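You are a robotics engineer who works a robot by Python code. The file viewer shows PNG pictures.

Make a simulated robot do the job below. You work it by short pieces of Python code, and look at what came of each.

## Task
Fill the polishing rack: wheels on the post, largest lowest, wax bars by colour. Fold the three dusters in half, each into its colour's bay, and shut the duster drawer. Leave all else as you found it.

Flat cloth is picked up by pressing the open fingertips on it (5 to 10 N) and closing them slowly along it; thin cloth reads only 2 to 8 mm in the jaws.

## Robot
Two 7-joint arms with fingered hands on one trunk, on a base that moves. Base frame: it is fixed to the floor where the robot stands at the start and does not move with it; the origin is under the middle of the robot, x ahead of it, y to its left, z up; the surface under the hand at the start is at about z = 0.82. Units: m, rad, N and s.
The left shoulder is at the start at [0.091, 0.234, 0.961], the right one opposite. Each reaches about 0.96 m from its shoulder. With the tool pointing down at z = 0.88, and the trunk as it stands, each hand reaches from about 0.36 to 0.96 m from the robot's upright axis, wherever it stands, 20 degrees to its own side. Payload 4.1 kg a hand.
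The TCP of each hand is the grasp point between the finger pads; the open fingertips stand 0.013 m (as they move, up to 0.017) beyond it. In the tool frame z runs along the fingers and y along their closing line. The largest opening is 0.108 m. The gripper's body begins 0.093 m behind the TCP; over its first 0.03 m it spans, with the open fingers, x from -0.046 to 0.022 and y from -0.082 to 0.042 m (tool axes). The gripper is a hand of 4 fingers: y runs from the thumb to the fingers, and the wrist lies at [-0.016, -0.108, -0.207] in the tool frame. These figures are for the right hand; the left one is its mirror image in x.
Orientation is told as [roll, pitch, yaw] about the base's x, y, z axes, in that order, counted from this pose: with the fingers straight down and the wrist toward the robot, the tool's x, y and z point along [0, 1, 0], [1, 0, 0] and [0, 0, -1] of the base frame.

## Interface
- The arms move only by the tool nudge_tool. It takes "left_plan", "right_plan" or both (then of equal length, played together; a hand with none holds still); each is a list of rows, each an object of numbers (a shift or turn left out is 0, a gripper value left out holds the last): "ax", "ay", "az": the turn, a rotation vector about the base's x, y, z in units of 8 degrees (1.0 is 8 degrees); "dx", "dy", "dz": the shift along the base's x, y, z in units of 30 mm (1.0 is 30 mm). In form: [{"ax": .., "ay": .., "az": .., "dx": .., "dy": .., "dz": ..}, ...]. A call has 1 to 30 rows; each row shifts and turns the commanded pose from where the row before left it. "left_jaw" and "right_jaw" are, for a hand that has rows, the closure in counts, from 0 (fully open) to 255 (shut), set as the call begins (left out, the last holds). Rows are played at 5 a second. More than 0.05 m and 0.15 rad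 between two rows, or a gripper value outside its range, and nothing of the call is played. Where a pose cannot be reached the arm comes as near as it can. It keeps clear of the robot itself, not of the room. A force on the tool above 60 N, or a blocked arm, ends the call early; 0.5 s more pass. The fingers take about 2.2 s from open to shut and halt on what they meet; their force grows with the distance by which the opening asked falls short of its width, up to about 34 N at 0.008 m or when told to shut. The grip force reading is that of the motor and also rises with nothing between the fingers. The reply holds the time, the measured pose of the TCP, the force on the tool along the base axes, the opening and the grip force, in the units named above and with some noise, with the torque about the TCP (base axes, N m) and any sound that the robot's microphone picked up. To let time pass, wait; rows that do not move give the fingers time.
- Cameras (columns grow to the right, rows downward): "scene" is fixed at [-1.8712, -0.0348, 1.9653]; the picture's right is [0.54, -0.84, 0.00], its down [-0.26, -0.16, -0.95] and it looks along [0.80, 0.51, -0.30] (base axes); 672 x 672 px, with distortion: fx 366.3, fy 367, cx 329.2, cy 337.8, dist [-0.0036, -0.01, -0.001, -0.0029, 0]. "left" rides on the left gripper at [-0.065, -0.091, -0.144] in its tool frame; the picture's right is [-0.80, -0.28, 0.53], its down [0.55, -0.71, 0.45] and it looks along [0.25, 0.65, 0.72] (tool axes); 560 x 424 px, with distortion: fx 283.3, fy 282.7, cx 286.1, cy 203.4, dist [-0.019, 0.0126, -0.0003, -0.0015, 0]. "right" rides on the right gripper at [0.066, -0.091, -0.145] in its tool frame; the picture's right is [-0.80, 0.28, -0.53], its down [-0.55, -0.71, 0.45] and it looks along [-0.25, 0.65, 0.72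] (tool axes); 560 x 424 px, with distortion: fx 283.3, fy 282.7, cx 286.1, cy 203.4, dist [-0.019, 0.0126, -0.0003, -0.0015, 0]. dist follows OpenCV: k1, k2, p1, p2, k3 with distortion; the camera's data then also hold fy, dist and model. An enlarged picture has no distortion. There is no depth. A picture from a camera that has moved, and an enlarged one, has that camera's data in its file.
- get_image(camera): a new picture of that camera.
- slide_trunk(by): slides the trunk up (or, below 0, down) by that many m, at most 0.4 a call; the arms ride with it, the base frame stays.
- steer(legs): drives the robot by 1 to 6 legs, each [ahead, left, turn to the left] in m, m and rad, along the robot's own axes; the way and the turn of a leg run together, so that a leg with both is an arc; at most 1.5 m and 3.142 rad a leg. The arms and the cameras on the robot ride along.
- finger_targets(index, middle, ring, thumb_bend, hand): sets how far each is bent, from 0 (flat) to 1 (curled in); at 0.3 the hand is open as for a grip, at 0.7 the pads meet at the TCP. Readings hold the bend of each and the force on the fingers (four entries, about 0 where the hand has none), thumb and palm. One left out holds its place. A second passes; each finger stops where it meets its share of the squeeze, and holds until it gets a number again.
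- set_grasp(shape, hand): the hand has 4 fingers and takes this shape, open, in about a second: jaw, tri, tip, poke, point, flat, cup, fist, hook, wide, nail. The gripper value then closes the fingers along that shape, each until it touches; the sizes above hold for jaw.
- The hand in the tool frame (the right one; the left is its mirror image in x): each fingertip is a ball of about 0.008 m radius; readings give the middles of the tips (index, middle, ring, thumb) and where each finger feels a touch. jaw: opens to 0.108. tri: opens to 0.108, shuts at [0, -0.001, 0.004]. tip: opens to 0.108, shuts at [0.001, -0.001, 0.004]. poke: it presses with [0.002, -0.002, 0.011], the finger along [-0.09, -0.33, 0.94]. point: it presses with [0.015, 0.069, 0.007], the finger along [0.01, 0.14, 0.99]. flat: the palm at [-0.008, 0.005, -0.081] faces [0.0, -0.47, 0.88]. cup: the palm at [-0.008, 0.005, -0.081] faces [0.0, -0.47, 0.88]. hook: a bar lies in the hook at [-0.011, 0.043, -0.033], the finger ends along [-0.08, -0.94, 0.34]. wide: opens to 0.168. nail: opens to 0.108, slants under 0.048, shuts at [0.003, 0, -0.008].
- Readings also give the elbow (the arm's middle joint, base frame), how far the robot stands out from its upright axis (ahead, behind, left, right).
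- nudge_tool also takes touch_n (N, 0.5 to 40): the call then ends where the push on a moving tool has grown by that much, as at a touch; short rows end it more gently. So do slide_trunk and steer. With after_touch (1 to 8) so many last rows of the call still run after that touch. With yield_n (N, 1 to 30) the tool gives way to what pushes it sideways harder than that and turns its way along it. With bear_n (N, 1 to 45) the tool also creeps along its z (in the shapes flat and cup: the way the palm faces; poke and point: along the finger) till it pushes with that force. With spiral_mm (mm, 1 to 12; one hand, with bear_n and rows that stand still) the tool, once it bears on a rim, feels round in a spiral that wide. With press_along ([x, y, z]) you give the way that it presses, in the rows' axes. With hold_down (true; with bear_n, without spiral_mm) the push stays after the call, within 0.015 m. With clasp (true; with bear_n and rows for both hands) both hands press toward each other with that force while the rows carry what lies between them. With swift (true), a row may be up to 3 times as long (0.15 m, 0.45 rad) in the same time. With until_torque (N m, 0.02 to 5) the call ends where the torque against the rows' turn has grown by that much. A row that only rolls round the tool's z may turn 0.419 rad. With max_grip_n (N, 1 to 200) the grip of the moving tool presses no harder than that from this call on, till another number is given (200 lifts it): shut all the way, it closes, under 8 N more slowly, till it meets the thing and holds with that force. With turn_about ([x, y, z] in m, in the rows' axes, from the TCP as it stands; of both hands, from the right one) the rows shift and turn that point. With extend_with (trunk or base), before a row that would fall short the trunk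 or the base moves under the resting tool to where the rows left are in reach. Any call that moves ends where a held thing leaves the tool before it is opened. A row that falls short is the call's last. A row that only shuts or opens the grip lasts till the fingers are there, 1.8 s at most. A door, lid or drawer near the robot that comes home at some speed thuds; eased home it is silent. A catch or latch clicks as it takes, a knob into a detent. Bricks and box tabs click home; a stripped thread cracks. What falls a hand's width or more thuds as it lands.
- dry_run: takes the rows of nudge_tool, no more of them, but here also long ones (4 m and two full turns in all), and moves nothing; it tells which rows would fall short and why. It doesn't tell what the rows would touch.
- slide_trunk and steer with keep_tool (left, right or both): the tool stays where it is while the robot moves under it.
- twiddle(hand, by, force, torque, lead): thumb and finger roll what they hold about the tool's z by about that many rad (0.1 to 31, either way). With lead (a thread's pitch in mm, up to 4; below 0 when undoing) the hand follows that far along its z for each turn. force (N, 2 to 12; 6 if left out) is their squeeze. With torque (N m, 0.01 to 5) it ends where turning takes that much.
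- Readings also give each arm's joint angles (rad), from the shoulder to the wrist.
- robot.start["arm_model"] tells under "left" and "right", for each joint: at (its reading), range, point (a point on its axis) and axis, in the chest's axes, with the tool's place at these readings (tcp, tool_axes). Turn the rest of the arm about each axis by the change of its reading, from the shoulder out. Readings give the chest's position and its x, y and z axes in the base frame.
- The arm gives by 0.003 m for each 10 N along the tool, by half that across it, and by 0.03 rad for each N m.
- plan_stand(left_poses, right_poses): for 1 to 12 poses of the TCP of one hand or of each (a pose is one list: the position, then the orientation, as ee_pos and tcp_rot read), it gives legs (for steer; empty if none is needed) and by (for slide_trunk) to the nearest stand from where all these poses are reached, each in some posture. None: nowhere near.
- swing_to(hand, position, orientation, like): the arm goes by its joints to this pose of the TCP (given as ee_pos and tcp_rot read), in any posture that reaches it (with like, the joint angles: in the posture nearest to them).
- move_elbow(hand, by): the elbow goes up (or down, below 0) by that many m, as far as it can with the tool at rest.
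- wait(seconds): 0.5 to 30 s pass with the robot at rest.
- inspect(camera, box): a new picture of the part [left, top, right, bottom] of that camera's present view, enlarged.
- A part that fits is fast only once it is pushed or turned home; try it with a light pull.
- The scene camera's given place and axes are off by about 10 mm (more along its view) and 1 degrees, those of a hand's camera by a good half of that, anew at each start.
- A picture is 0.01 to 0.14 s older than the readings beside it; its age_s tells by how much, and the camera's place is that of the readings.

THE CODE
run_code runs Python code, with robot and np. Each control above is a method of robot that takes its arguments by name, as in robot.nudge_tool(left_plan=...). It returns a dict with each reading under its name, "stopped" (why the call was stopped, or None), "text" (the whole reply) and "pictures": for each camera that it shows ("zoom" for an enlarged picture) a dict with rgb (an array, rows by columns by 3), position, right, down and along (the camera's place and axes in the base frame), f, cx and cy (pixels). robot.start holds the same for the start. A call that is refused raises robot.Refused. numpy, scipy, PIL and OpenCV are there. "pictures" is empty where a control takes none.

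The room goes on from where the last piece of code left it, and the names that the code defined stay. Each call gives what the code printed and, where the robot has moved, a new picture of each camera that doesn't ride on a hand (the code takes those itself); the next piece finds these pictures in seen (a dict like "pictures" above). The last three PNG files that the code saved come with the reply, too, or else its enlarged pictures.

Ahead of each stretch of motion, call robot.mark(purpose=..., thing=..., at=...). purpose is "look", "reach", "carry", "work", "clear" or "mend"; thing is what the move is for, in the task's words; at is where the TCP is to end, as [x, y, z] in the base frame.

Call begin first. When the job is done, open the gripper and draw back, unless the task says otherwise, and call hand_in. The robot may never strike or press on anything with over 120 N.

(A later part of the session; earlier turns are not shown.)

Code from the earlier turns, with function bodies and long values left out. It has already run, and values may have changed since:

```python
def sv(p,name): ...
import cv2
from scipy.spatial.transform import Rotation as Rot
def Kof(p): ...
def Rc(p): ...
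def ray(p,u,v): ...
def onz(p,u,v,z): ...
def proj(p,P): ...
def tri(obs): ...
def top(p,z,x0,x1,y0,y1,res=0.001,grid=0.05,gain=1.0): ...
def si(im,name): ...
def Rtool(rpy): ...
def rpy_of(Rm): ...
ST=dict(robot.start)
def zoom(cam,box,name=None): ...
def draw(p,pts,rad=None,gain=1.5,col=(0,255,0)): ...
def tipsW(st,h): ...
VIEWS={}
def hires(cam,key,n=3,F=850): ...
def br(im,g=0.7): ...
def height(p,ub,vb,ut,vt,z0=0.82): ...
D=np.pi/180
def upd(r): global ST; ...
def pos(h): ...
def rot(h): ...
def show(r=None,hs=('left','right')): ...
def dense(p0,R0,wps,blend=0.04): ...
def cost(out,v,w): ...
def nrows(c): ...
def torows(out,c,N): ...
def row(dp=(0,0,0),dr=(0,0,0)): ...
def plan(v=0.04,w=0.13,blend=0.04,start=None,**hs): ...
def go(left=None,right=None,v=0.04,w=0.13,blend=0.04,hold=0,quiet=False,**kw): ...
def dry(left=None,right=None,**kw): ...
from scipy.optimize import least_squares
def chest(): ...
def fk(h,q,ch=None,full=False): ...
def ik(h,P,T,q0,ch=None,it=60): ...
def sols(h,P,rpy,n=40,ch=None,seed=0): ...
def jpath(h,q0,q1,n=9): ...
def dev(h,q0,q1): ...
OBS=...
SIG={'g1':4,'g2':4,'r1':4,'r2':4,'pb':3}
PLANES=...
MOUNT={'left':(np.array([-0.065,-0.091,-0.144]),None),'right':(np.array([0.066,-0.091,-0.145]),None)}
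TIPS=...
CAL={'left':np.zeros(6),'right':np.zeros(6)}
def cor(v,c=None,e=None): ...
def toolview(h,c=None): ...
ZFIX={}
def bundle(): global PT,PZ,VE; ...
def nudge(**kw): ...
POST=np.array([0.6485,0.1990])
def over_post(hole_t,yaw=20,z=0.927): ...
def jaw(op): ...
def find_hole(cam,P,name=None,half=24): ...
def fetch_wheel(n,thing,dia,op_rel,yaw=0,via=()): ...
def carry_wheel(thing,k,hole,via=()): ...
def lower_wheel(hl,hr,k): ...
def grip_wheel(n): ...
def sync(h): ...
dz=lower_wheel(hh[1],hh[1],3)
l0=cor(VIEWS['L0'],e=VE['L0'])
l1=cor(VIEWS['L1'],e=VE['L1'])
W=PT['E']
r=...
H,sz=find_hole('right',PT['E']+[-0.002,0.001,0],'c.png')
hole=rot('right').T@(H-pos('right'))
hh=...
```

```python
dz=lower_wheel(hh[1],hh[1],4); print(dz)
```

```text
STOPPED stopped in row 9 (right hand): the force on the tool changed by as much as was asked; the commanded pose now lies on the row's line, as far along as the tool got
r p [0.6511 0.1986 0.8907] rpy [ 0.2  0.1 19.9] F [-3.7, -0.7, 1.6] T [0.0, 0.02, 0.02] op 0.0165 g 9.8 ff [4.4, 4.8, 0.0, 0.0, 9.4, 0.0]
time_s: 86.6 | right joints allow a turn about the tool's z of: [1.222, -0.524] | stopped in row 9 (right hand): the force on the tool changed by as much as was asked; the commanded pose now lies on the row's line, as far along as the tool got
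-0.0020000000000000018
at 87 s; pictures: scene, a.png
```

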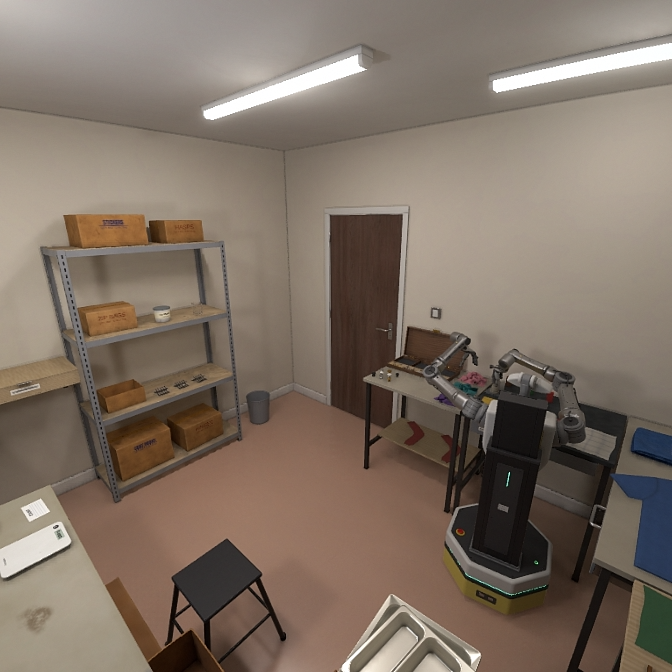

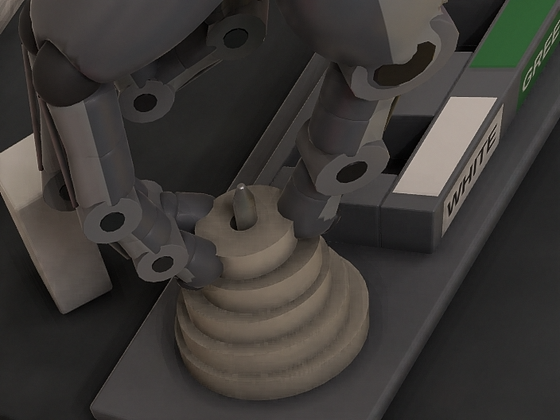

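```python
OBS['pw3']={'L0':(1016,720)}; del OBS['pw3']
OBS['pg1']={'L0':(1075,584),'L1':(1460,168)}; OBS['pg2']={'L0':(1153,549),'L1':(1496,117),'R5':(920,1000)}
OBS['pb1']={'L0':(1250,503),'L1':(1533,57),'R5':(984,1055)}; OBS['pb2']={'L0':(1342,461),'R5':(1040,1107)}
OBS['pr1']={'L0':(1457,408),'R5':(1104,1160)}; OBS['pr2']={'L0':(1567,360),'R5':(1159,1208)}
OBS['bbl']={'L0':(1280,622),'R5':(920,1173)}; OBS['bfl']={'L0':(1298,660),'R5':(904,1218)}
OBS['nbr']={'R0':(195,95),'R6':(196,948)}; OBS['nfr']={'R0':(161,106),'R6':(162,1070)}
OBS['pn2']={'R0':(279,63),'R6':(211,647)}; OBS['pn3']={'R0':(183,81),'R6':(118,932)}
PLANES['lab']+=['pg1','pg2','pb1','pb2','pr1','pr2','bbl','bfl','nbr','nfr','pn2','pn3']
del OBS['hA']
def _patch():
    import inspect
src_sig=(0.0007,0.002)
def bundle():
    global PT,PZ,VE
    names=list(OBS); vs=sorted({k for n in names for k in OBS[n]}); pl=list(PLANES)
    X0=[tri([(cor(VIEWS[k]),*uv) for k,uv in OBS[n].items()])[0] for n in names]
    x0=np.r_[CAL['left'],CAL['right'],np.zeros(6*len(vs)),np.ravel(X0),[0.83]*len(pl)]
    def un(x):
        i=12+6*len(vs); return {'left':x[:6],'right':x[6:12]},dict(zip(vs,x[12:i].reshape(-1,6))),dict(zip(names,x[i:i+3*len(names)].reshape(-1,3))),dict(zip(pl,x[i+3*len(names):]))
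    def f(x,pr=False):
        c,e,X,Z=un(x); res=[]
        for k in vs:
            cv=cor(VIEWS[k],c[VIEWS[k]['cam']],e[k]); ns=[n for n in names if k in OBS[n]]
            d=proj(cv,[X[n] for n in ns])-np.array([OBS[n][k] for n in ns])
            if pr: print(k,'rms',np.sqrt((d**2).mean()).round(2),[(n,np.round(q,1).tolist()) for n,q in zip(ns,d) if np.abs(q).max()>2.5],(e[k]*1000).round(1))
            res.append((d/np.array([SIG.get(n,1.2) for n in ns])[:,None]).ravel())
            res.append(e[k]/np.r_[[0.0007]*3,[0.0015]*3])
        for h,t,uv in TIPS:
            d=proj(toolview(h,c[h]),t)[0]-uv; res.append(d/4)
        for h in c: res.append(c[h]/np.r_[[0.005]*3,[0.008]*3])
        for k in pl: res.append(np.array([X[n][2]-Z[k] for n in PLANES[k]])/0.0004)
        for k,(z,s) in ZFIX.items(): res.append([(Z[k]-z)/s])
        return np.concatenate(res)
    s=least_squares(f,x0,x_scale=0.001,loss='soft_l1',f_scale=2); f(s.x,True)
    c,VE,PT,PZ=un(s.x); CAL.update(c)
    print('cal',{h:(c[h]*1000).round(1) for h in c}); print(PZ)
bundle()
def V(k): return cor(VIEWS[k],e=VE.get(k))
bk=np.array([PT[n][:2] for n in ['pw1','pw2','pg1','pg2','pb1','pb2','pr1','pr2','pn2']])
u=np.linalg.svd(bk-bk.mean(0))[2][0]; u*=np.sign(u[1]); AZ=np.arctan2(u[1],u[0])/D-90; print('az',AZ)
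ex=np.array([np.cos(AZ*D),np.sin(AZ*D)]); ey=np.array([-ex[1],ex[0]])
for n in ['pw1','pw2','pg1','pg2','pb1','pb2','pr1','pr2','pn2','pn3','wbl','wbr','gbl','gbr','bbl','nbr','tip','tbl']: print(n,PT[n],round(PT[n][:2]@ex,4),round(PT[n][:2]@ey,4))
for uv in [(1016,720),(943,750),(1196,647),(1119,679),(1406,564),(1305,604),(1668,458),(1539,511)]:
    P=onz(V('L0'),*uv,PZ['lab']); print(round(P[:2]@ex,4),round(P[:2]@ey,4))
```

```text
L0 rms 0.69 [] [-0.1 -0.2  0.   0.9  0.  -0.5]
L1 rms 0.88 [] [-0.   0.2 -0.5 -0.6  0.1  0.3]
L5 rms 0.65 [] [ 0.3  0.3  0.5 -0.5  0.7 -0.1]
R0 rms 0.93 [] [-0.1 -0.2 -0.1  0.2 -0.1  0. ]
R1 rms 0.82 [] [-0.2 -0.   0.4 -0.1  0.1 -0.1]
R2 rms 0.24 [] [ 0.1  0.1 -0.2 -0.  -0.   0. ]
R3 rms 0.44 [] [ 0.   0.2 -0.3 -0.4 -0.1  0.2]
R5 rms 1.12 [('wfl', [0.7, -4.7]), ('pb1', [0.7, 2.6])] [-0.  -0.6 -0.1  0.8 -0.5  0.3]
R6 rms 0.66 [] [ 0.3  0.3  0.2  0.   0.3 -0.2]
R7 rms 0.35 [] [-0.3 -0.1 -0.  -0.  -0.2  0.2]
cal {'left': array([-5.6, -0.9, -2.6, -0.2,  8.3, -4.7]), 'right': array([  0.2,  -1.1, -12. ,  11.1,  -2.4,   6.2])}
{'wheel': np.float64(0.8331357572858287), 'lab': np.float64(0.8550379649614165), 'tab': np.float64(0.8215479509886944)}
az -10.806357870890778
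pw1 [0.6565 0.1396 0.8549] 0.6187 0.2602
pw2 [0.6515 0.1149 0.8549] 0.6184 0.235
pg1 [0.6464 0.0856 0.8549] 0.6189 0.2053
pg2 [0.6413 0.0605 0.855 ] 0.6186 0.1797
pb1 [0.636  0.0318 0.855 ] 0.6188 0.1505
pb2 [0.631  0.0067 0.855 ] 0.6186 0.1249
pr1 [ 0.6258 -0.0223  0.855 ] 0.6189 0.0955
pr2 [ 0.6204 -0.047   0.8552] 0.6182 0.0701
pn2 [ 0.6106 -0.1019  0.8549] 0.6188 0.0144
pn3 [ 0.5743 -0.0953  0.8549] 0.582 0.0141
wbl [0.6196 0.1551 0.8555] 0.5795 0.2685
wbr [0.6119 0.1136 0.855 ] 0.5798 0.2263
gbl [0.6093 0.1007 0.8551] 0.5796 0.2132
gbr [0.6018 0.0593 0.8549] 0.58 0.1711
bbl [0.599  0.0465 0.8549] 0.5797 0.158
nbr [ 0.5711 -0.1025  0.8555] 0.5802 0.0064
tip [0.6483 0.1988 0.9093] 0.5995 0.3169
tbl [0.8855 0.2137 0.8196] 0.8297 0.3759
0.582 0.2353
0.5818 0.2607
0.5822 0.1798
0.5819 0.2025
0.5817 0.1257
0.5819 0.1505
0.5819 0.0697
0.5816 0.096
at 87 s; pictures: none, as the robot has not moved
```

```python
from scipy.spatial import ConvexHull
from scipy.ndimage import map_coordinates
AZ=-10.75; ex=np.array([np.cos(AZ*D),np.sin(AZ*D)]); ey=np.array([-ex[1],ex[0]])
_a=-10.806*D
def _p(a,b): return a*np.array([np.cos(_a),np.sin(_a)])+b*np.array([-np.sin(_a),np.cos(_a)])
POCK={k:_p(0.6003,0.2477-0.05505*i) for i,k in enumerate(['white','green','blue','red','brown'])}
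ZT=0.8212
SG=np.array([[a,b,c] for a in(-1,1) for b in(-1,1) for c in(-1,1)],float)
def boxedges(v,c,Rm,dim,bev=0.0015):
    C=c+(SG*(np.array(dim)/2-bev))@Rm.T; uv=proj(v,C); dep=(C-v['position'])@v['along']
    hv=ConvexHull(uv).vertices
    return C,uv,dep,hv
def edge_samples(v,c,Rm,dim,hv=None,ts=np.linspace(0.12,0.88,12),bev=0.0015):
    C=c+(SG*(np.array(dim)/2-bev))@Rm.T; uv=proj(v,C)
    if hv is None: hv=ConvexHull(uv).vertices
    S=[];N=[]; cen=uv.mean(0); o=np.asarray(v['position'])
    for a,b in zip(hv,np.roll(hv,-1)):
        P=C[a]+np.outer(ts,C[b]-C[a]); n3=np.cross(C[b]-C[a],C[a]-o); n3/=np.linalg.norm(n3)
        if n3@(C[a]-c)<0: n3=-n3
        S.append(proj(v,P+n3*bev)); t=uv[b]-uv[a]; n=np.array([t[1],-t[0]])/np.linalg.norm(t)
        if n@(uv[a]-cen)<0: n=-n
        N.append(np.tile(n,(len(ts),1)))
    return np.vstack(S),np.vstack(N),hv
def colscore(im,col):
    im=im.astype('float32')+3; s=im.sum(-1); r,g,b=im[...,0]/s,im[...,1]/s,im[...,2]/s
    if col=='red': return np.clip((r-0.40)/0.10,0,1)
    if col=='green': return np.clip((g-0.36)/0.07,0,1)
    if col=='blue': return np.clip((b-0.37)/0.08,0,1)
    if col=='brown': return np.clip((r-0.39)/0.08,0,1)
    return np.clip((s/3-60)/60,0,1)
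def fitbox(views,col,x0,dim,prior,free_dim=False,Rf=None,rng=(22,10,5),dbg=None):
    # x: centre(3), rotvec(3) applied on Rf
    sc=[cv2.GaussianBlur(colscore(np.asarray(v['rgb']),col),(0,0),0.8) for v in views]
    x=np.r_[x0,0,0,0,dim]; xs=x.copy(); pr=np.r_[prior,[0.002 if free_dim else 1e-6]*3]
    un=lambda x:(x[:3],Rot.from_rotvec(x[3:6]).as_matrix()@Rf,x[6:])
    for K in rng:
        data=[]
        for v,s in zip(views,sc):
            S,N,hv=edge_samples(v,*un(x)); ks=np.arange(-K,K+0.1,0.5)
            Q=S[:,None]+N[:,None]*ks[None,:,None]
            val=map_coordinates(s,[Q[...,1],Q[...,0]],order=1,cval=np.nan)
            g=val[:,:-4]-val[:,4:]; ok=np.isfinite(g).all(1); g=np.nan_to_num(g)
            j=g.argmax(1); ok&=g.max(1)>0.2
            data.append((hv,S+N*ks[j+2][:,None],N,ok))
        def f(x):
            res=[(x-xs)/pr]
            for v,(hv,E,N,ok) in zip(views,data):
                S,_,_=edge_samples(v,*un(x),hv=hv); res.append((((S-E)*N).sum(1))[ok]/2.0)
            return np.concatenate(res)
        s_=least_squares(f,x,x_scale=pr.clip(1e-6,0.01),loss='cauchy',f_scale=max(0.7,K/10)); x=s_.x
    if dbg:
        ims=[]
        for v,(hv,E,N,ok) in zip(views,data):
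            im=br(v['rgb']).copy(); S,_,_=edge_samples(v,*un(x))
            for q in S: cv2.circle(im,tuple(int(round(t)) for t in q),2,(255,255,0),-1)
            m=S.mean(0); R_=int(max(np.ptp(S,axis=0))*0.5+50)
            ims.append(cv2.resize(cv2.getRectSubPix(im,(2*R_,2*R_),tuple(map(float,np.clip(m,0,np.array(im.shape[1::-1])-1)))),(420,420)))
        dbg.append(np.hstack(ims))
    r=f(x)[9:]*2
    return un(x)+(len(r),float(np.median(np.abs(r))))
def Rz(a): return Rot.from_euler('z',a*D).as_matrix()
BAR={}; dbg=[]
for col,c,a,vs in [('white',(0.735,0.1685),-48,['L1','R5','R7']),('green',(0.754,-0.012),-48,['L0','L1','R1']),('red',(0.705,-0.1305),-90,['R1','R3','R6']),('blue',(0.514,-0.243),-24,['R0','R6','R0']),('brown',(0.8335,0.129),-110,['L0','L1','R7'])]:
    c3,Rm,dim,n,m=fitbox([V(k) for k in vs],col,[*c,ZT+0.035],[0.034,0.022,0.07],[0.005,0.005,0.0005,1e-4,1e-4,0.1],True,Rz(a),dbg=dbg)
    BAR[col]=(c3,np.arctan2(Rm[1,0],Rm[0,0])/D); print(col,BAR[col],dim,n,m)
si(np.vstack(dbg[:3]),'a.png'); si(np.vstack(dbg[3:]),'b.png')
```

```text
white (array([0.7366, 0.1672, 0.8566]), np.float64(-49.34788217986063)) [0.0352 0.0236 0.0695] 192 0.4751431581937004
green (array([ 0.757 , -0.0131,  0.8556]), np.float64(-49.72070992442133)) [0.0358 0.0238 0.0699] 159 0.4666402665114411
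code37:21: RuntimeWarning: invalid value encountered in divide
  S.append(proj(v,P+n3*bev)); t=uv[b]-uv[a]; n=np.array([t[1],-t[0]])/np.linalg.norm(t)
red (array([ 0.7044, -0.1309,  0.8554]), np.float64(-90.83543416533546)) [0.036  0.0236 0.07  ] 210 0.4654866711593514
blue (array([ 0.5097, -0.2427,  0.8558]), np.float64(-25.479083579586895)) [0.0357 0.0238 0.0697] 205 0.37379594978431735
brown (array([0.8341, 0.1292, 0.8562]), np.float64(-110.70207055559806)) [0.0355 0.0235 0.0694] 216 0.48636368319183776
Traceback (most recent call last):
  File "code37", line 67, in <module>
    si(np.vstack(dbg[:3]),'a.png'); si(np.vstack(dbg[3:]),'b.png')
       ~~~~~~~~~^^^^^^^^^
ValueError: need at least one array to concatenate
at 87 s; pictures: none, as the robot has not moved
```

```python
def colscore(im,col):
    im=im.astype('float32'); r,g,b=im[...,0],im[...,1],im[...,2]
    if col=='red': return (r-g)/40
    if col=='green': return (g-r)/20
    if col=='blue': return (b-r)/25
    if col=='brown': return (r-g)/18
    return (r+g+b)/3/60
class L_(list):
    def __bool__(self): return True
dbg=L_()
for col,vs in [('white',['L1','R5','R7']),('green',['L0','L1','R1']),('red',['R1','R3','R6']),('blue',['R0','R6','R0']),('brown',['L0','L1','R7'])]:
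    c3,Rm,dim,n,m=fitbox([V(k) for k in vs],col,[*BAR[col][0][:2],ZT+0.035],[0.034,0.022,0.07],[0.005,0.005,0.0005,1e-4,1e-4,0.1],True,Rz(BAR[col][1]),dbg=dbg)
    BAR[col]=(c3,np.arctan2(Rm[1,0],Rm[0,0])/D); print(col,BAR[col],dim,n,m)
si(np.vstack(dbg[:3]),'a.png'); si(np.vstack(dbg[3:]),'b.png')
```

```text
white (array([0.7367, 0.1672, 0.8563]), np.float64(-49.363009018845766)) [0.0354 0.0237 0.0696] 216 0.48266255725642043
green (array([ 0.7571, -0.0131,  0.8558]), np.float64(-49.71162277977034)) [0.0357 0.0238 0.0697] 159 0.45630082850003806
red (array([ 0.7044, -0.1309,  0.8556]), np.float64(-90.85626842342495)) [0.0358 0.0235 0.0695] 211 0.4742088243789469
blue (array([ 0.5097, -0.2427,  0.8559]), np.float64(-25.632004902031863)) [0.0356 0.0237 0.0694] 205 0.058344772794709975
brown (array([0.8341, 0.1292, 0.8563]), np.float64(-110.67985498436205)) [0.0355 0.0236 0.0692] 216 0.4968208504878817
at 87 s; pictures: a.png, b.png
```

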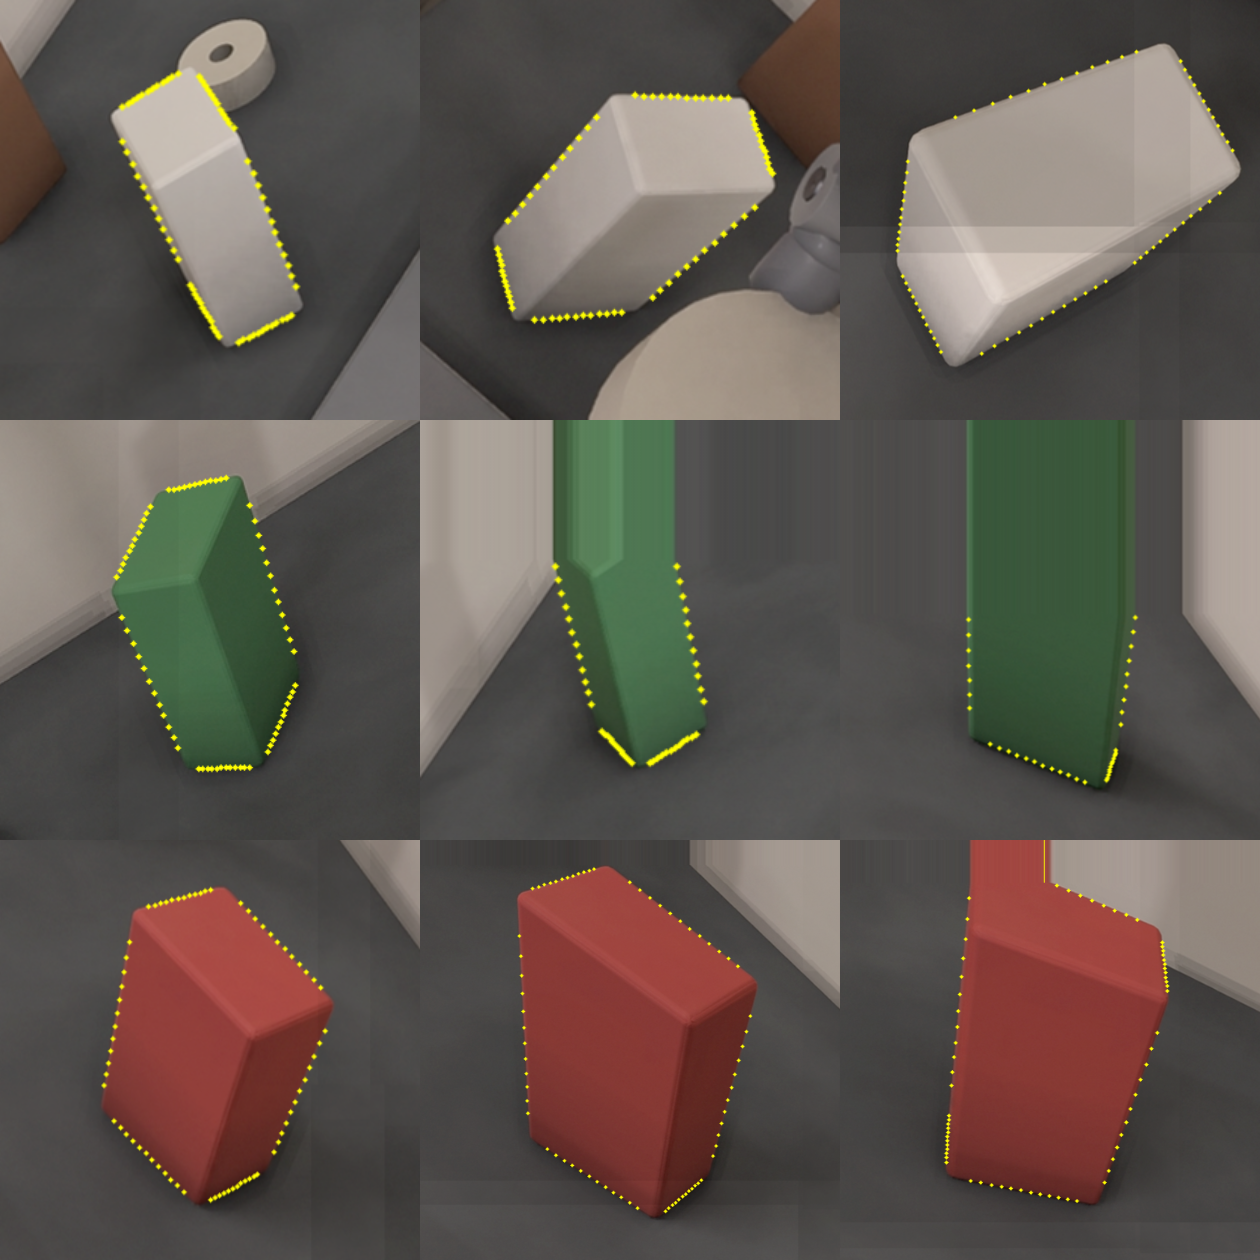

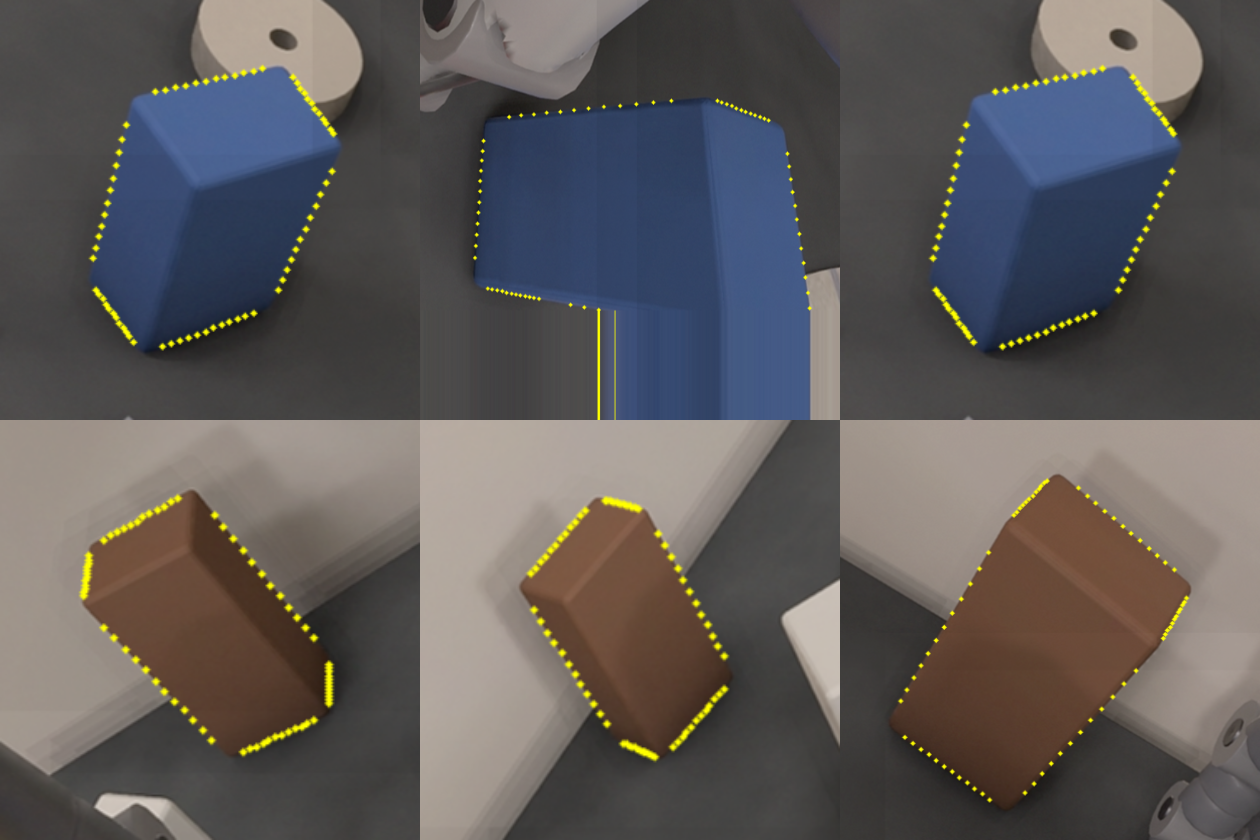

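```python
DIM=[0.0357,0.0237,0.0695]; ZL=0.8550
COLS=['white','green','blue','red','brown']
for n in ['wfl','wfr','gfl','bfl','nfr']: print(n,round((PT[n][:2]-POCK['white'])@ex,4),round((PT[n][:2]-POCK['white'])@ey,4))
def rack_segs():
    segs=[]
    for k in COLS:
        c=POCK[k]
        for (a0,a1,b,z,wt) in [(-0.0205,-0.0328,0.0211,ZL+0.0002,1),(0.0185,-0.0185,0.0127,ZL,0.6)]:
            q=[np.r_[c+a*ex+s*ey,z] for a,s in [(a0,b),(a0,-b),(a1,-b),(a1,b)]]
            segs+=[(q[i],q[(i+1)%4],wt) for i in range(4) if not(wt<1 and i==2)]
    return segs
def fitrack(v,col,dbg=None,rng=(9,4)):
    segs=rack_segs(); c0=np.r_[POCK[col],ZL]; im=cv2.GaussianBlur(np.asarray(v['rgb']).astype('float32'),(0,0),0.9)
    ts=np.linspace(0.15,0.85,7)
    P=np.vstack([a+np.outer(ts,b-a) for a,b,w in segs]); T=np.vstack([np.tile((b-a)/np.linalg.norm(b-a),(7,1)) for a,b,w in segs]); W=np.repeat([w for a,b,w in segs],7)
    near=np.linalg.norm(P-c0,axis=1)<0.14; P,T,W=P[near],T[near],W[near]
    tf=lambda x,P:(P-c0)@Rot.from_rotvec(x[3:]).as_matrix().T+c0+x[:3]
    x=np.zeros(6); pr=np.array([0.002,0.002,0.0006,0.0015,0.0015,0.01])
    for K in rng:
        S=proj(v,tf(x,P)); t=proj(v,tf(x,P+T*0.001))-S; N=np.c_[t[:,1],-t[:,0]]/(np.linalg.norm(t,axis=1)[:,None]+1e-9)
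        ks=np.arange(-K,K+0.1,0.5); Q=S[:,None]+N[:,None]*ks[None,:,None]
        val=np.stack([map_coordinates(im[...,i],[Q[...,1],Q[...,0]],order=1,cval=np.nan) for i in range(3)],-1)
        g=np.linalg.norm(val[:,:-4]-val[:,4:],axis=-1); ok=np.isfinite(g).all(1); g=np.nan_to_num(g); j=g.argmax(1); ok&=(g.max(1)>9)&(j>0)&(j<g.shape[1]-1)
        E=S+N*ks[j+2][:,None]
        f=lambda x:np.r_[x/pr,(((proj(v,tf(x,P))-E)*N).sum(1)*W)[ok]/2]
        x=least_squares(f,x,x_scale=0.001,loss='cauchy',f_scale=max(0.5,K/8)).x
    if dbg is not None:
        for q,o in zip(proj(v,tf(x,P)),ok):
            if abs(q).max()<5000: cv2.circle(dbg,tuple(int(round(t)) for t in q),1,(0,255,255) if o else (255,0,255),-1)
    return x,int(ok.sum()),float(np.median(np.abs(f(x)[6:]*2)))
for k,c in [('L0','green'),('L1','white'),('R5','green'),('R6','brown'),('R0','brown')]:
    x,n,m=fitrack(V(k),c); print(k,(x*1000).round(2),n,round(m,2))
ZG=0.877
c,a=BAR['green']
r=dry(right=[[*POST,0.935],([c[0],c[1],0.935],[0,0,a]),[c[0],c[1],ZG],[c[0],c[1],0.935],([*POCK['green'],0.92],[0,0,AZ]),[*POCK['green'],0.885]])
```

```text
wfl -0.0329 0.0214
wfr -0.0331 -0.0213
gfl -0.0331 -0.0342
bfl -0.0326 -0.0894
nfr -0.033 -0.2415
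L0 [ -0.25   0.01   0.67  -0.07 -14.04   2.58] 168 0.33
L1 [ 0.25 -0.16 -0.01  2.8   0.08  8.9 ] 112 0.3
R5 [-0.28  0.41  0.12  0.02 -0.07  7.1 ] 127 0.33
R6 [ 0.56 -0.4  -0.6  -0.    0.02 -6.54] 24 0.32
R0 [ 0.05 -0.03  0.01 -0.07 -0.01 -2.68] 47 0.4
19 every row is in reach
right fingertips at the last pose, as now bent (base frame): [[0.641, 0.085, 0.881], [0.636, 0.066, 0.882], [0.617, 0.05, 0.956], [0.609, 0.08, 0.882]]
at 87 s; pictures: scene
```

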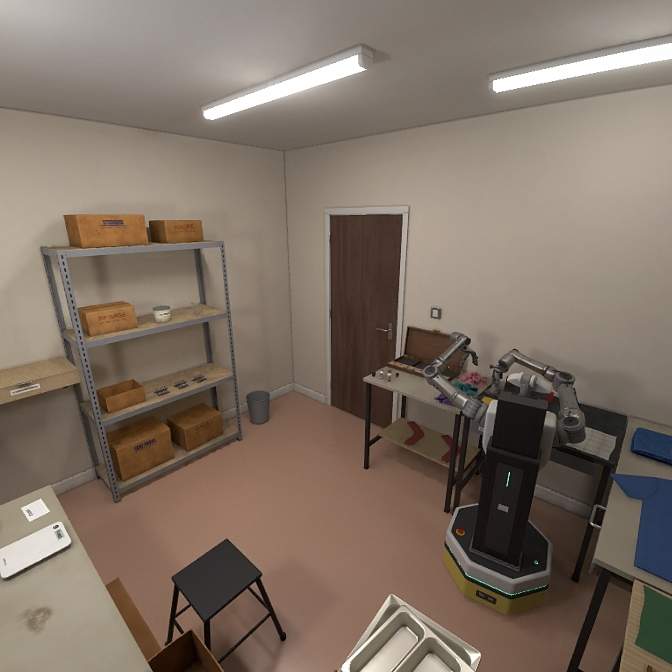

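```python
def rack_segs():
    segs=[]
    for k in COLS:
        c=POCK[k]
        for (a0,a1,b,z,wt) in [(-0.0205,-0.033,0.0212,ZL+0.0002,1),(0.0185,-0.0185,0.0127,ZL,0.6)]:
            q=[np.r_[c+a*ex+s*ey,z] for a,s in [(a0,b),(a0,-b),(a1,-b),(a1,b)]]
            segs+=[(q[i],q[(i+1)%4],wt) for i in range(4) if not(wt<1 and i==2)]
    return segs
def fitrack(v,col,dbg=None,rng=(9,4)):
    segs=rack_segs(); c0=np.r_[POCK[col],ZL]; im=cv2.GaussianBlur(np.asarray(v['rgb']).astype('float32'),(0,0),0.9)
    ts=np.linspace(0.15,0.85,7)
    P=np.vstack([a+np.outer(ts,b-a) for a,b,w in segs]); T=np.vstack([np.tile((b-a)/np.linalg.norm(b-a),(7,1)) for a,b,w in segs]); W=np.repeat([w for a,b,w in segs],7)
    near=np.linalg.norm(P-c0,axis=1)<0.14; P,T,W=P[near],T[near],W[near]
    tf=lambda x,P:(P-c0)@Rot.from_rotvec([0,0,x[3]]).as_matrix().T+c0+x[:3]
    x=np.zeros(4); pr=np.array([0.002,0.002,0.0006,0.01])
    for K in rng:
        S=proj(v,tf(x,P)); t=proj(v,tf(x,P+T*0.001))-S; N=np.c_[t[:,1],-t[:,0]]/(np.linalg.norm(t,axis=1)[:,None]+1e-9)
        ks=np.arange(-K,K+0.1,0.5); Q=S[:,None]+N[:,None]*ks[None,:,None]
        val=np.stack([map_coordinates(im[...,i],[Q[...,1],Q[...,0]],order=1,cval=np.nan) for i in range(3)],-1)
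        g=np.linalg.norm(val[:,:-4]-val[:,4:],axis=-1); ok=np.isfinite(g).all(1); g=np.nan_to_num(g); j=g.argmax(1); ok&=(g.max(1)>9)&(j>0)&(j<g.shape[1]-1)
        E=S+N*ks[j+2][:,None]; fs=max(0.5,K/8)
        def f(x):
            d=(((proj(v,tf(x,P))-E)*N).sum(1)*W)[ok]/2
            return np.r_[x/pr,np.sign(d)*fs*np.sqrt(np.log1p((d/fs)**2))]
        x=least_squares(f,x,x_scale=0.001).x
    if dbg is not None:
        for q,o in zip(proj(v,tf(x,P)),ok):
            if abs(q).max()<5000: cv2.circle(dbg,tuple(int(round(t)) for t in q),1,(0,255,255) if o else (255,0,255),-1)
    return x,int(ok.sum()),float(np.median(np.abs(f(x)[4:]*2)))
NV=[10]
def snap(h):
    NV[0]+=1; k=h[0].upper()+str(NV[0]); hires(h,k); return cor(VIEWS[k])
def see_bar(h,col):
    v=snap(h); dbg=L_(); c,a=BAR[col]
    c3,Rm,dim,n,m=fitbox([v],col,[*c[:2],ZT+0.0348],DIM,[0.003,0.003,0.0005,1e-4,1e-4,0.05],False,Rz(a),rng=(14,8,4),dbg=dbg)
    a2=np.arctan2(Rm[1,0],Rm[0,0])/D; print(col,'seen',c3,round(a2,1),'was',c,round(a,1),n,round(m,2)); si(dbg[0],'a.png'); return c3,a2,v
robot.mark(purpose='clear',thing='wheel on the post',at=[*POST,0.935])
r=nudge(right_plan=[row()],right_jaw=jaw(0.054)); show(None,['right'])
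c,a=BAR['green']; p=pos('right')
robot.mark(purpose='reach',thing='green wax bar',at=[c[0],c[1],ZG])
r=go(right=[[p[0],p[1],0.945],([c[0],c[1],0.94],[0,0,a]),[c[0],c[1],ZG]],blend=0.025); print(ST['right_joint angles'])
c3,a2,v=see_bar('right','green'); print(rot('right').T@(c3-pos('right')),ST['right_fingertips'])
si(br(v['rgb']),'b.png'); zoom('left',[380,60,540,180],'c.png')
```

```text
r p [0.6517 0.1978 0.8905] rpy [ 0.2  0.1 19.8] F [0.4, 0.6, -0.5] T [-0.01, 0.01, 0.01] op 0.0562 g 0.1 ff [0.1, 0.0, 0.0, 0.1, 0.1, 0.0]
r p [ 0.7556 -0.0133  0.8766] rpy [ -0.1  -0.2 -49.6] F [-0.3, 0.3, 0.3] T [0.01, 0.01, 0.03] op 0.0562 g 0.0 ff [0.1, 0.1, 0.0, 0.0, 0.1, 0.1]
time_s: 91.5 | right joints allow a turn about the tool's z of: [0.524, -1.396]
[1.848, 0.389, -1.389, 0.829, -1.941, 1.735, -1.545]
green seen [ 0.7558 -0.0114  0.8555] -49.7 was [ 0.7571 -0.0131  0.8558] -49.7 72 0.06
[ 0.0014 -0.0014  0.0211] [[0.0088, 0.0361, 0.0049], [-0.0089, 0.0354, 0.0043], [-0.0268, -0.0084, -0.061], [-0.0031, -0.0364, 0.0037]]
at 92 s; pictures: scene, a.png, b.png, c.png
```

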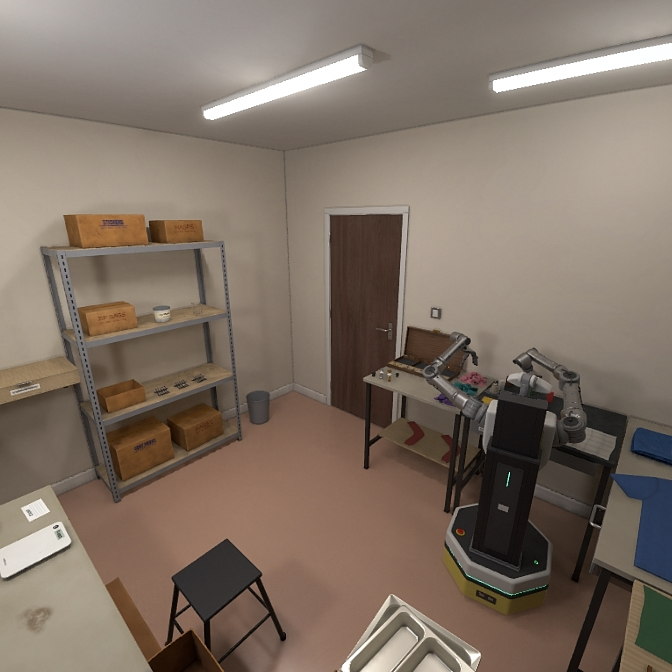

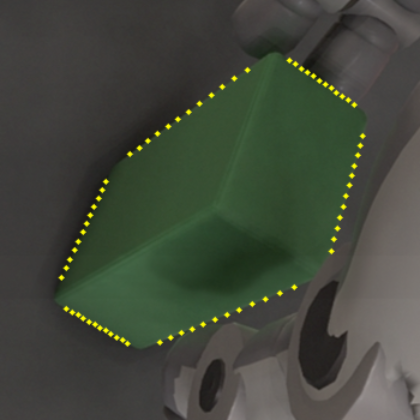

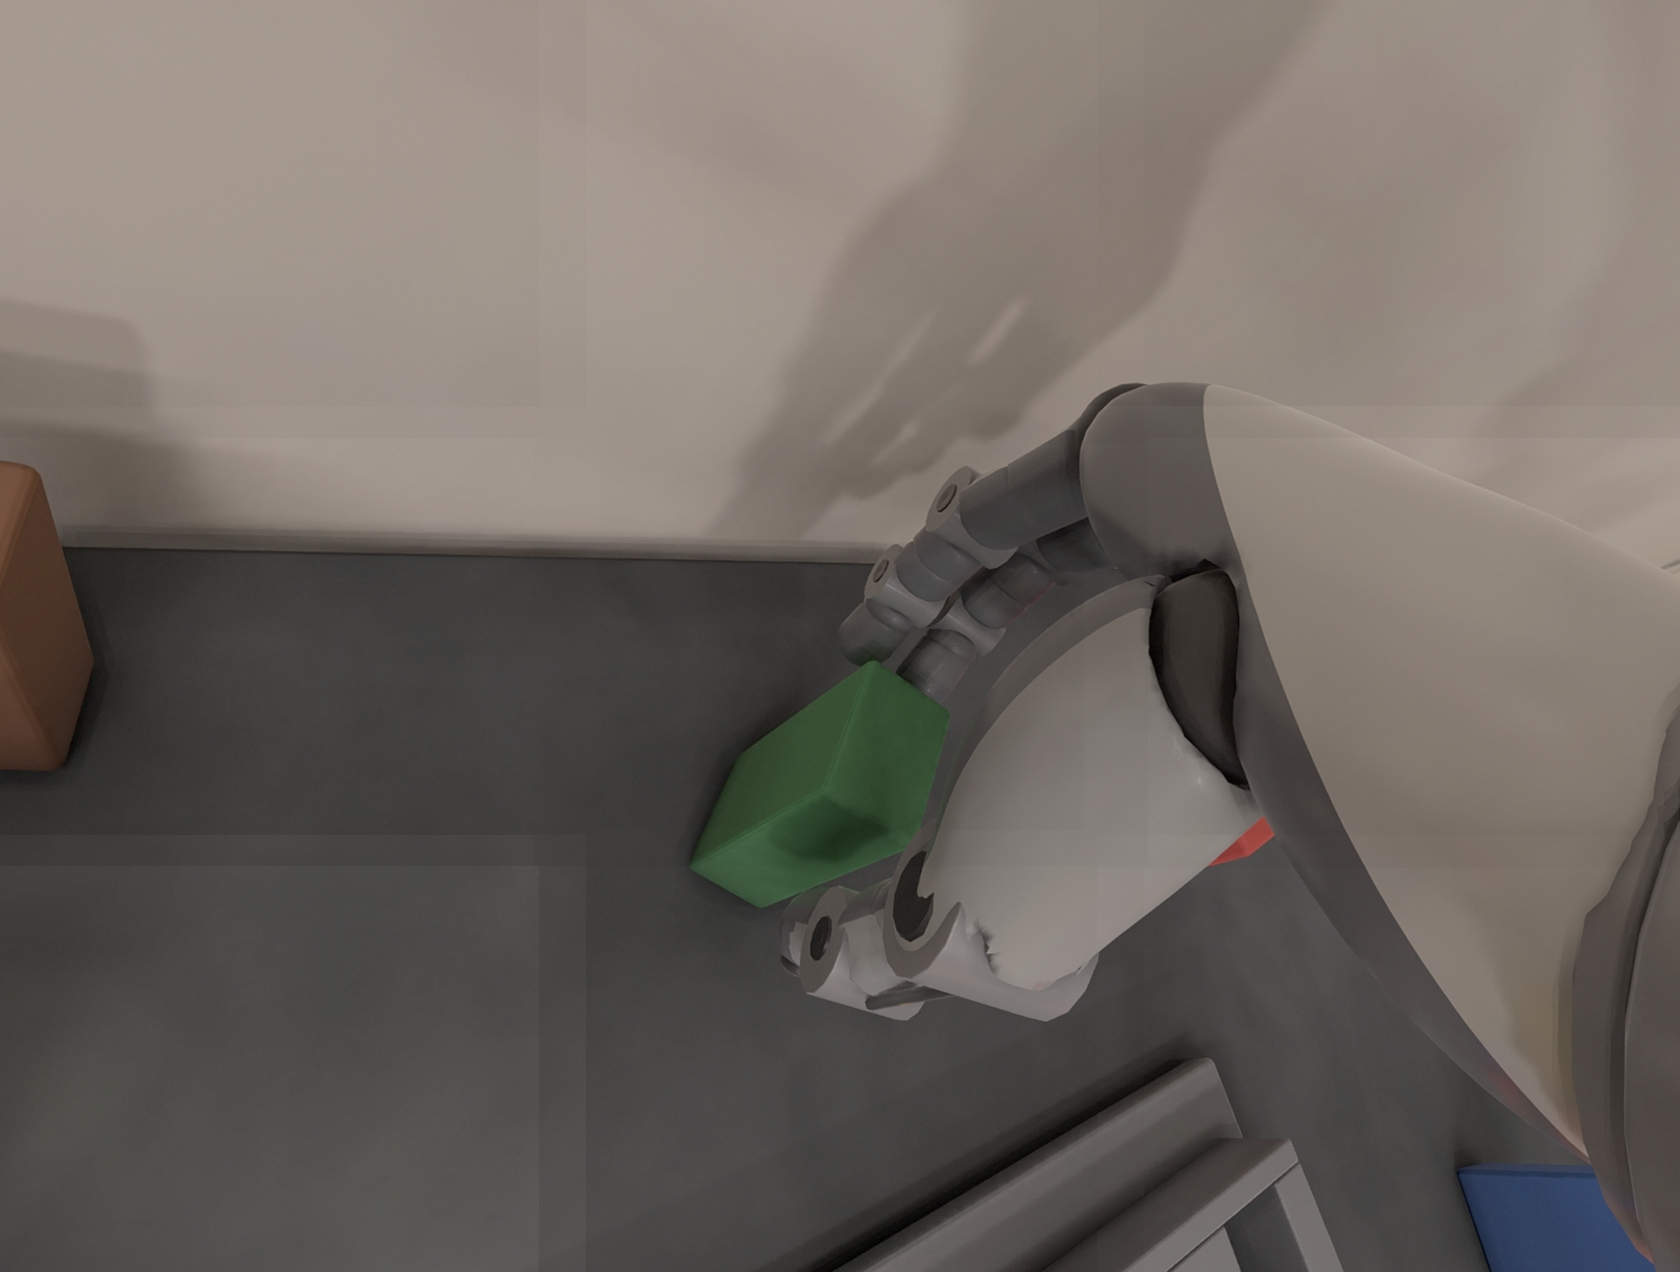

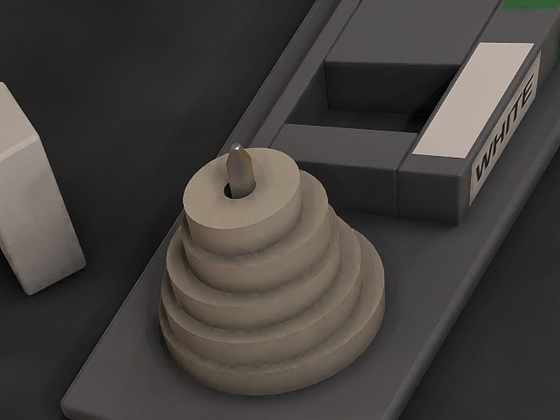

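```python
def cam_tcp(v):
    # TCP pose that belongs to the (raw) picture
    h=v['cam']; tvw=toolview(h); U,_,Vt=np.linalg.svd(Rc(v).T@Rc(tvw)); T=U@Vt
    return np.array(v['position'])-T@tvw['position'],T
def tview(v):
    t=toolview(v['cam']); t['rgb']=v['rgb']; return t
INH={}
def grip_bar(h,col,c3,a2,v,x_off=-0.0005):
    P,T=cam_tcp(v); b=T.T@(c3-P); Rb=T.T@Rz(a2); print('bar in tool',b)
    e=T@np.array([b[0]-(x_off if h=='right' else -x_off),b[1],0])
    if np.abs(e).max()>0.0008: nudge(**{h+'_plan':[row(e)]}); b=b-T.T@e
    r=nudge(**{h+'_plan':[row()],h+'_jaw':255},max_grip_n=20); show(None,[h]); print(ST[h+'_fingertips'])
    INH[h]=(b,Rb); return inhand(h,col)
def inhand(h,col,v=None):
    v=v or snap(h); b,Rb=INH[h]; dbg=L_()
    b2,R2,dim,n,m=fitbox([tview(v)],col,b,DIM,[0.003,0.003,0.001,0.06,0.06,0.06],False,Rb,rng=(16,8,4),dbg=dbg)
    INH[h]=(b2,R2); si(dbg[0],'a.png')
    print('in hand',b2,'turn',(Rot.from_matrix(R2@Rb.T).as_rotvec()/D).round(1),'bottom',b2-R2[:,2]*DIM[2]/2,n,round(m,2)); return v
v=grip_bar('right','green',c3,a2,v)
```

```text
bar in tool [ 0.0012 -0.0007  0.0205]
r p [ 0.7559 -0.0111  0.8767] rpy [ -0.1  -0.2 -49.5] F [0.0, -0.6, -0.6] T [-0.02, 0.01, 0.0] op 0.0311 g 19.9 ff [8.6, 9.6, 0.0, 0.1, 18.2, 0.1]
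[[0.0087, 0.0218, 0.0031], [-0.0097, 0.0216, 0.0035], [-0.0273, -0.0069, -0.0655], [-0.0018, -0.0255, 0.0025]]
in hand [-0.0005 -0.0011  0.0205] turn [-1.6 -0.  -0.1] bottom [-0.0004 -0.0002  0.0552] 58 0.1
at 94 s; pictures: scene, a.png
```

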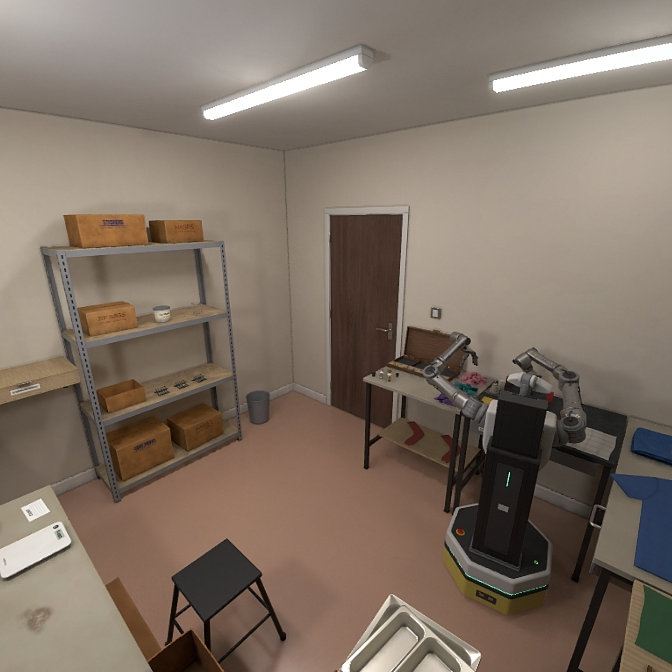

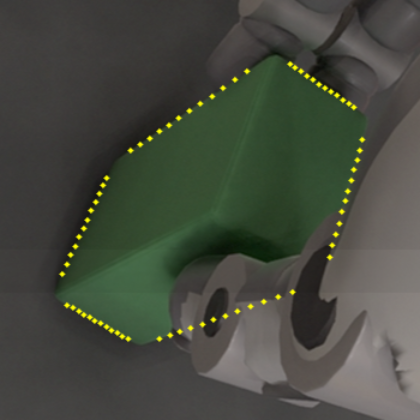

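```python
RACK=np.zeros(3)  # dx,dy,dtheta seen last
def pose_for(h,col,gap,flip=0):
    b,Rb=INH[h]; T=Rz(AZ+flip)@Rb.T; bot=b-Rb[:,2]*DIM[2]/2
    return np.r_[POCK[col],ZL+gap]-T@bot,T
def align(h,col):
    v=inhand(h,col); im=br(v['rgb']).copy(); x,n,m=fitrack(v,col,im)
    P,T=cam_tcp(v); b,Rb=INH[h]; bot=P+T@(b-Rb[:,2]*DIM[2]/2); Rw=T@Rb
    tgt=np.r_[POCK[col],ZL]+x[:3]; dR=Rot.from_matrix(Rz(AZ+x[3]/D)@Rw.T).as_rotvec()
    e=tgt-bot; print('rack',(x*1000).round(1),n,round(m,2),'| to go (ex,ey,z) mm',(1000*np.r_[e[:2]@ex,e[:2]@ey,e[2]]).round(2),'turn',(dR/D).round(2))
    S,_,_=edge_samples(v,P+T@b,Rw,DIM)
    for q in S: cv2.circle(im,tuple(int(round(t)) for t in q),1,(255,255,0),-1)
    u=proj(v,tgt)[0].astype(int); si(im[max(0,u[1]-330):u[1]+330,max(0,u[0]-400):u[0]+400],'b.png')
    return e,dR,bot-P
def carry_bar(h,col,via):
    P,T=pose_for(h,col,0.005); robot.mark(purpose='carry',thing=col+' wax bar',at=(P-[0,0,0.027]).tolist())
    wps=[*via,(P+[0,0,0.018],T),P]
    d=robot.dry_run(**plan(**{h:wps},v=0.05))
    if 'every row' not in d['text']: print(d['text']); return
    go(**{h:wps},blend=0.03,hold=1); print(ST[h+'_joint angles']); return align(h,col)
p=pos('right')
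al=carry_bar('right','green',[[p[0],p[1],0.935]])
```

```text
r p [0.6286 0.0777 0.9166] rpy [  0.1   1.5 -10.7] F [-0.5, -0.4, -1.2] T [-0.02, 0.03, -0.01] op 0.0306 g 20.1 ff [9.0, 9.7, 0.0, 0.0, 18.7, 0.0]
time_s: 96.4 | right joints allow a turn about the tool's z of: [1.396, -1.047]
[1.876, 0.518, -1.237, 1.375, -1.857, 1.632, -1.733]
in hand [-0.0003 -0.0014  0.0206] turn [-0.   0.1  0.2] bottom [-0.0002 -0.0005  0.0553] 58 0.05
rack [-0.8 -0.5 -0.1  2.5] 154 0.53 | to go (ex,ey,z) mm [-1.19 -1.51 -6.45] turn [-0.25 -0.08  0.38]
at 96 s; pictures: scene, a.png, b.png
```

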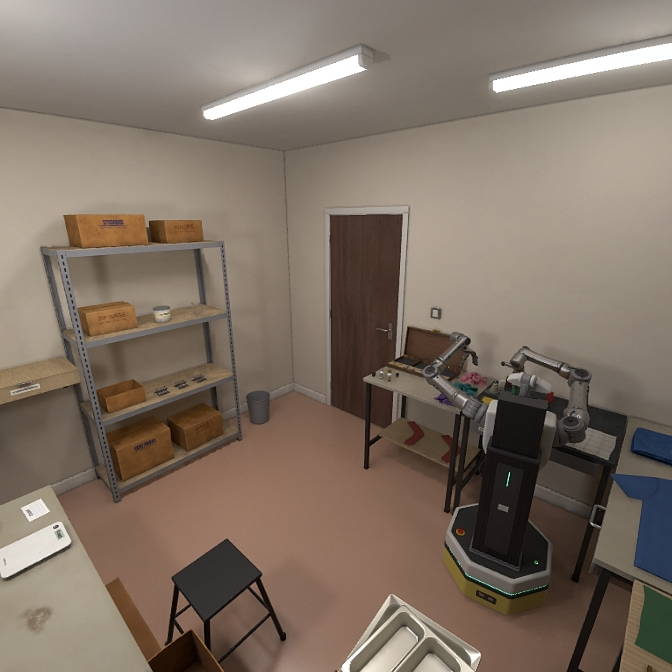

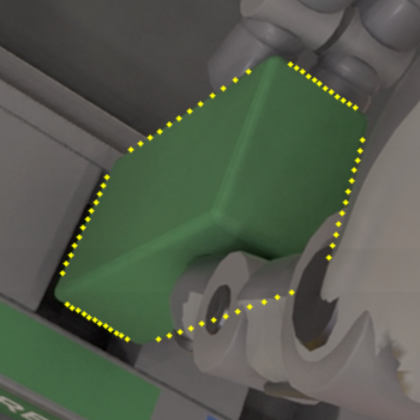

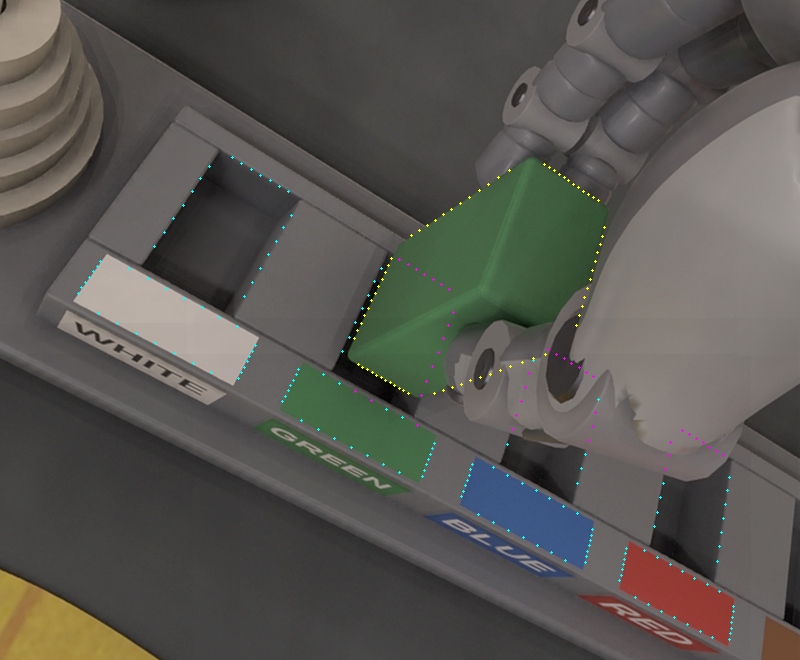

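```python
def insert(h,e,dR,arm):
    c=np.r_[e[:2],0]-np.cross(dR,arm)
    rows=[row(c+[0,0,-0.001],dR),row([0,0,-0.002]),row([0,0,-0.002])]+[row([0,0,-0.004])]*int(np.ceil((-e[2]+0.022+0.003-0.005)/0.004))
    z0=pos(h)[2]; r=nudge(**{h+'_plan':rows},touch_n=5); show(r,[h]); depth=z0-pos(h)[2]+e[2]; print('depth',round(depth,4)); return depth
dp=insert('right',*al)
zoom('right',[150,190,390,370],'a.png')
```

```text
STOPPED stopped in row 10 (right hand): the force on the tool changed by as much as was asked; the commanded pose now lies on the row's line, as far along as the tool got
r p [0.6272 0.0755 0.8882] rpy [ -0.2   1.2 -10.2] F [1.4, 1.5, 1.0] T [0.02, -0.06, -0.01] op 0.0297 g 20.2 ff [9.0, 10.3, 0.1, 0.1, 18.1, 0.0]
time_s: 99.1 | right joints allow a turn about the tool's z of: [1.571, -1.047] | stopped in row 10 (right hand): the force on the tool changed by as much as was asked; the commanded pose now lies on the row's line, as far along as the tool got
depth 0.0219
at 99 s; pictures: scene, a.png
```

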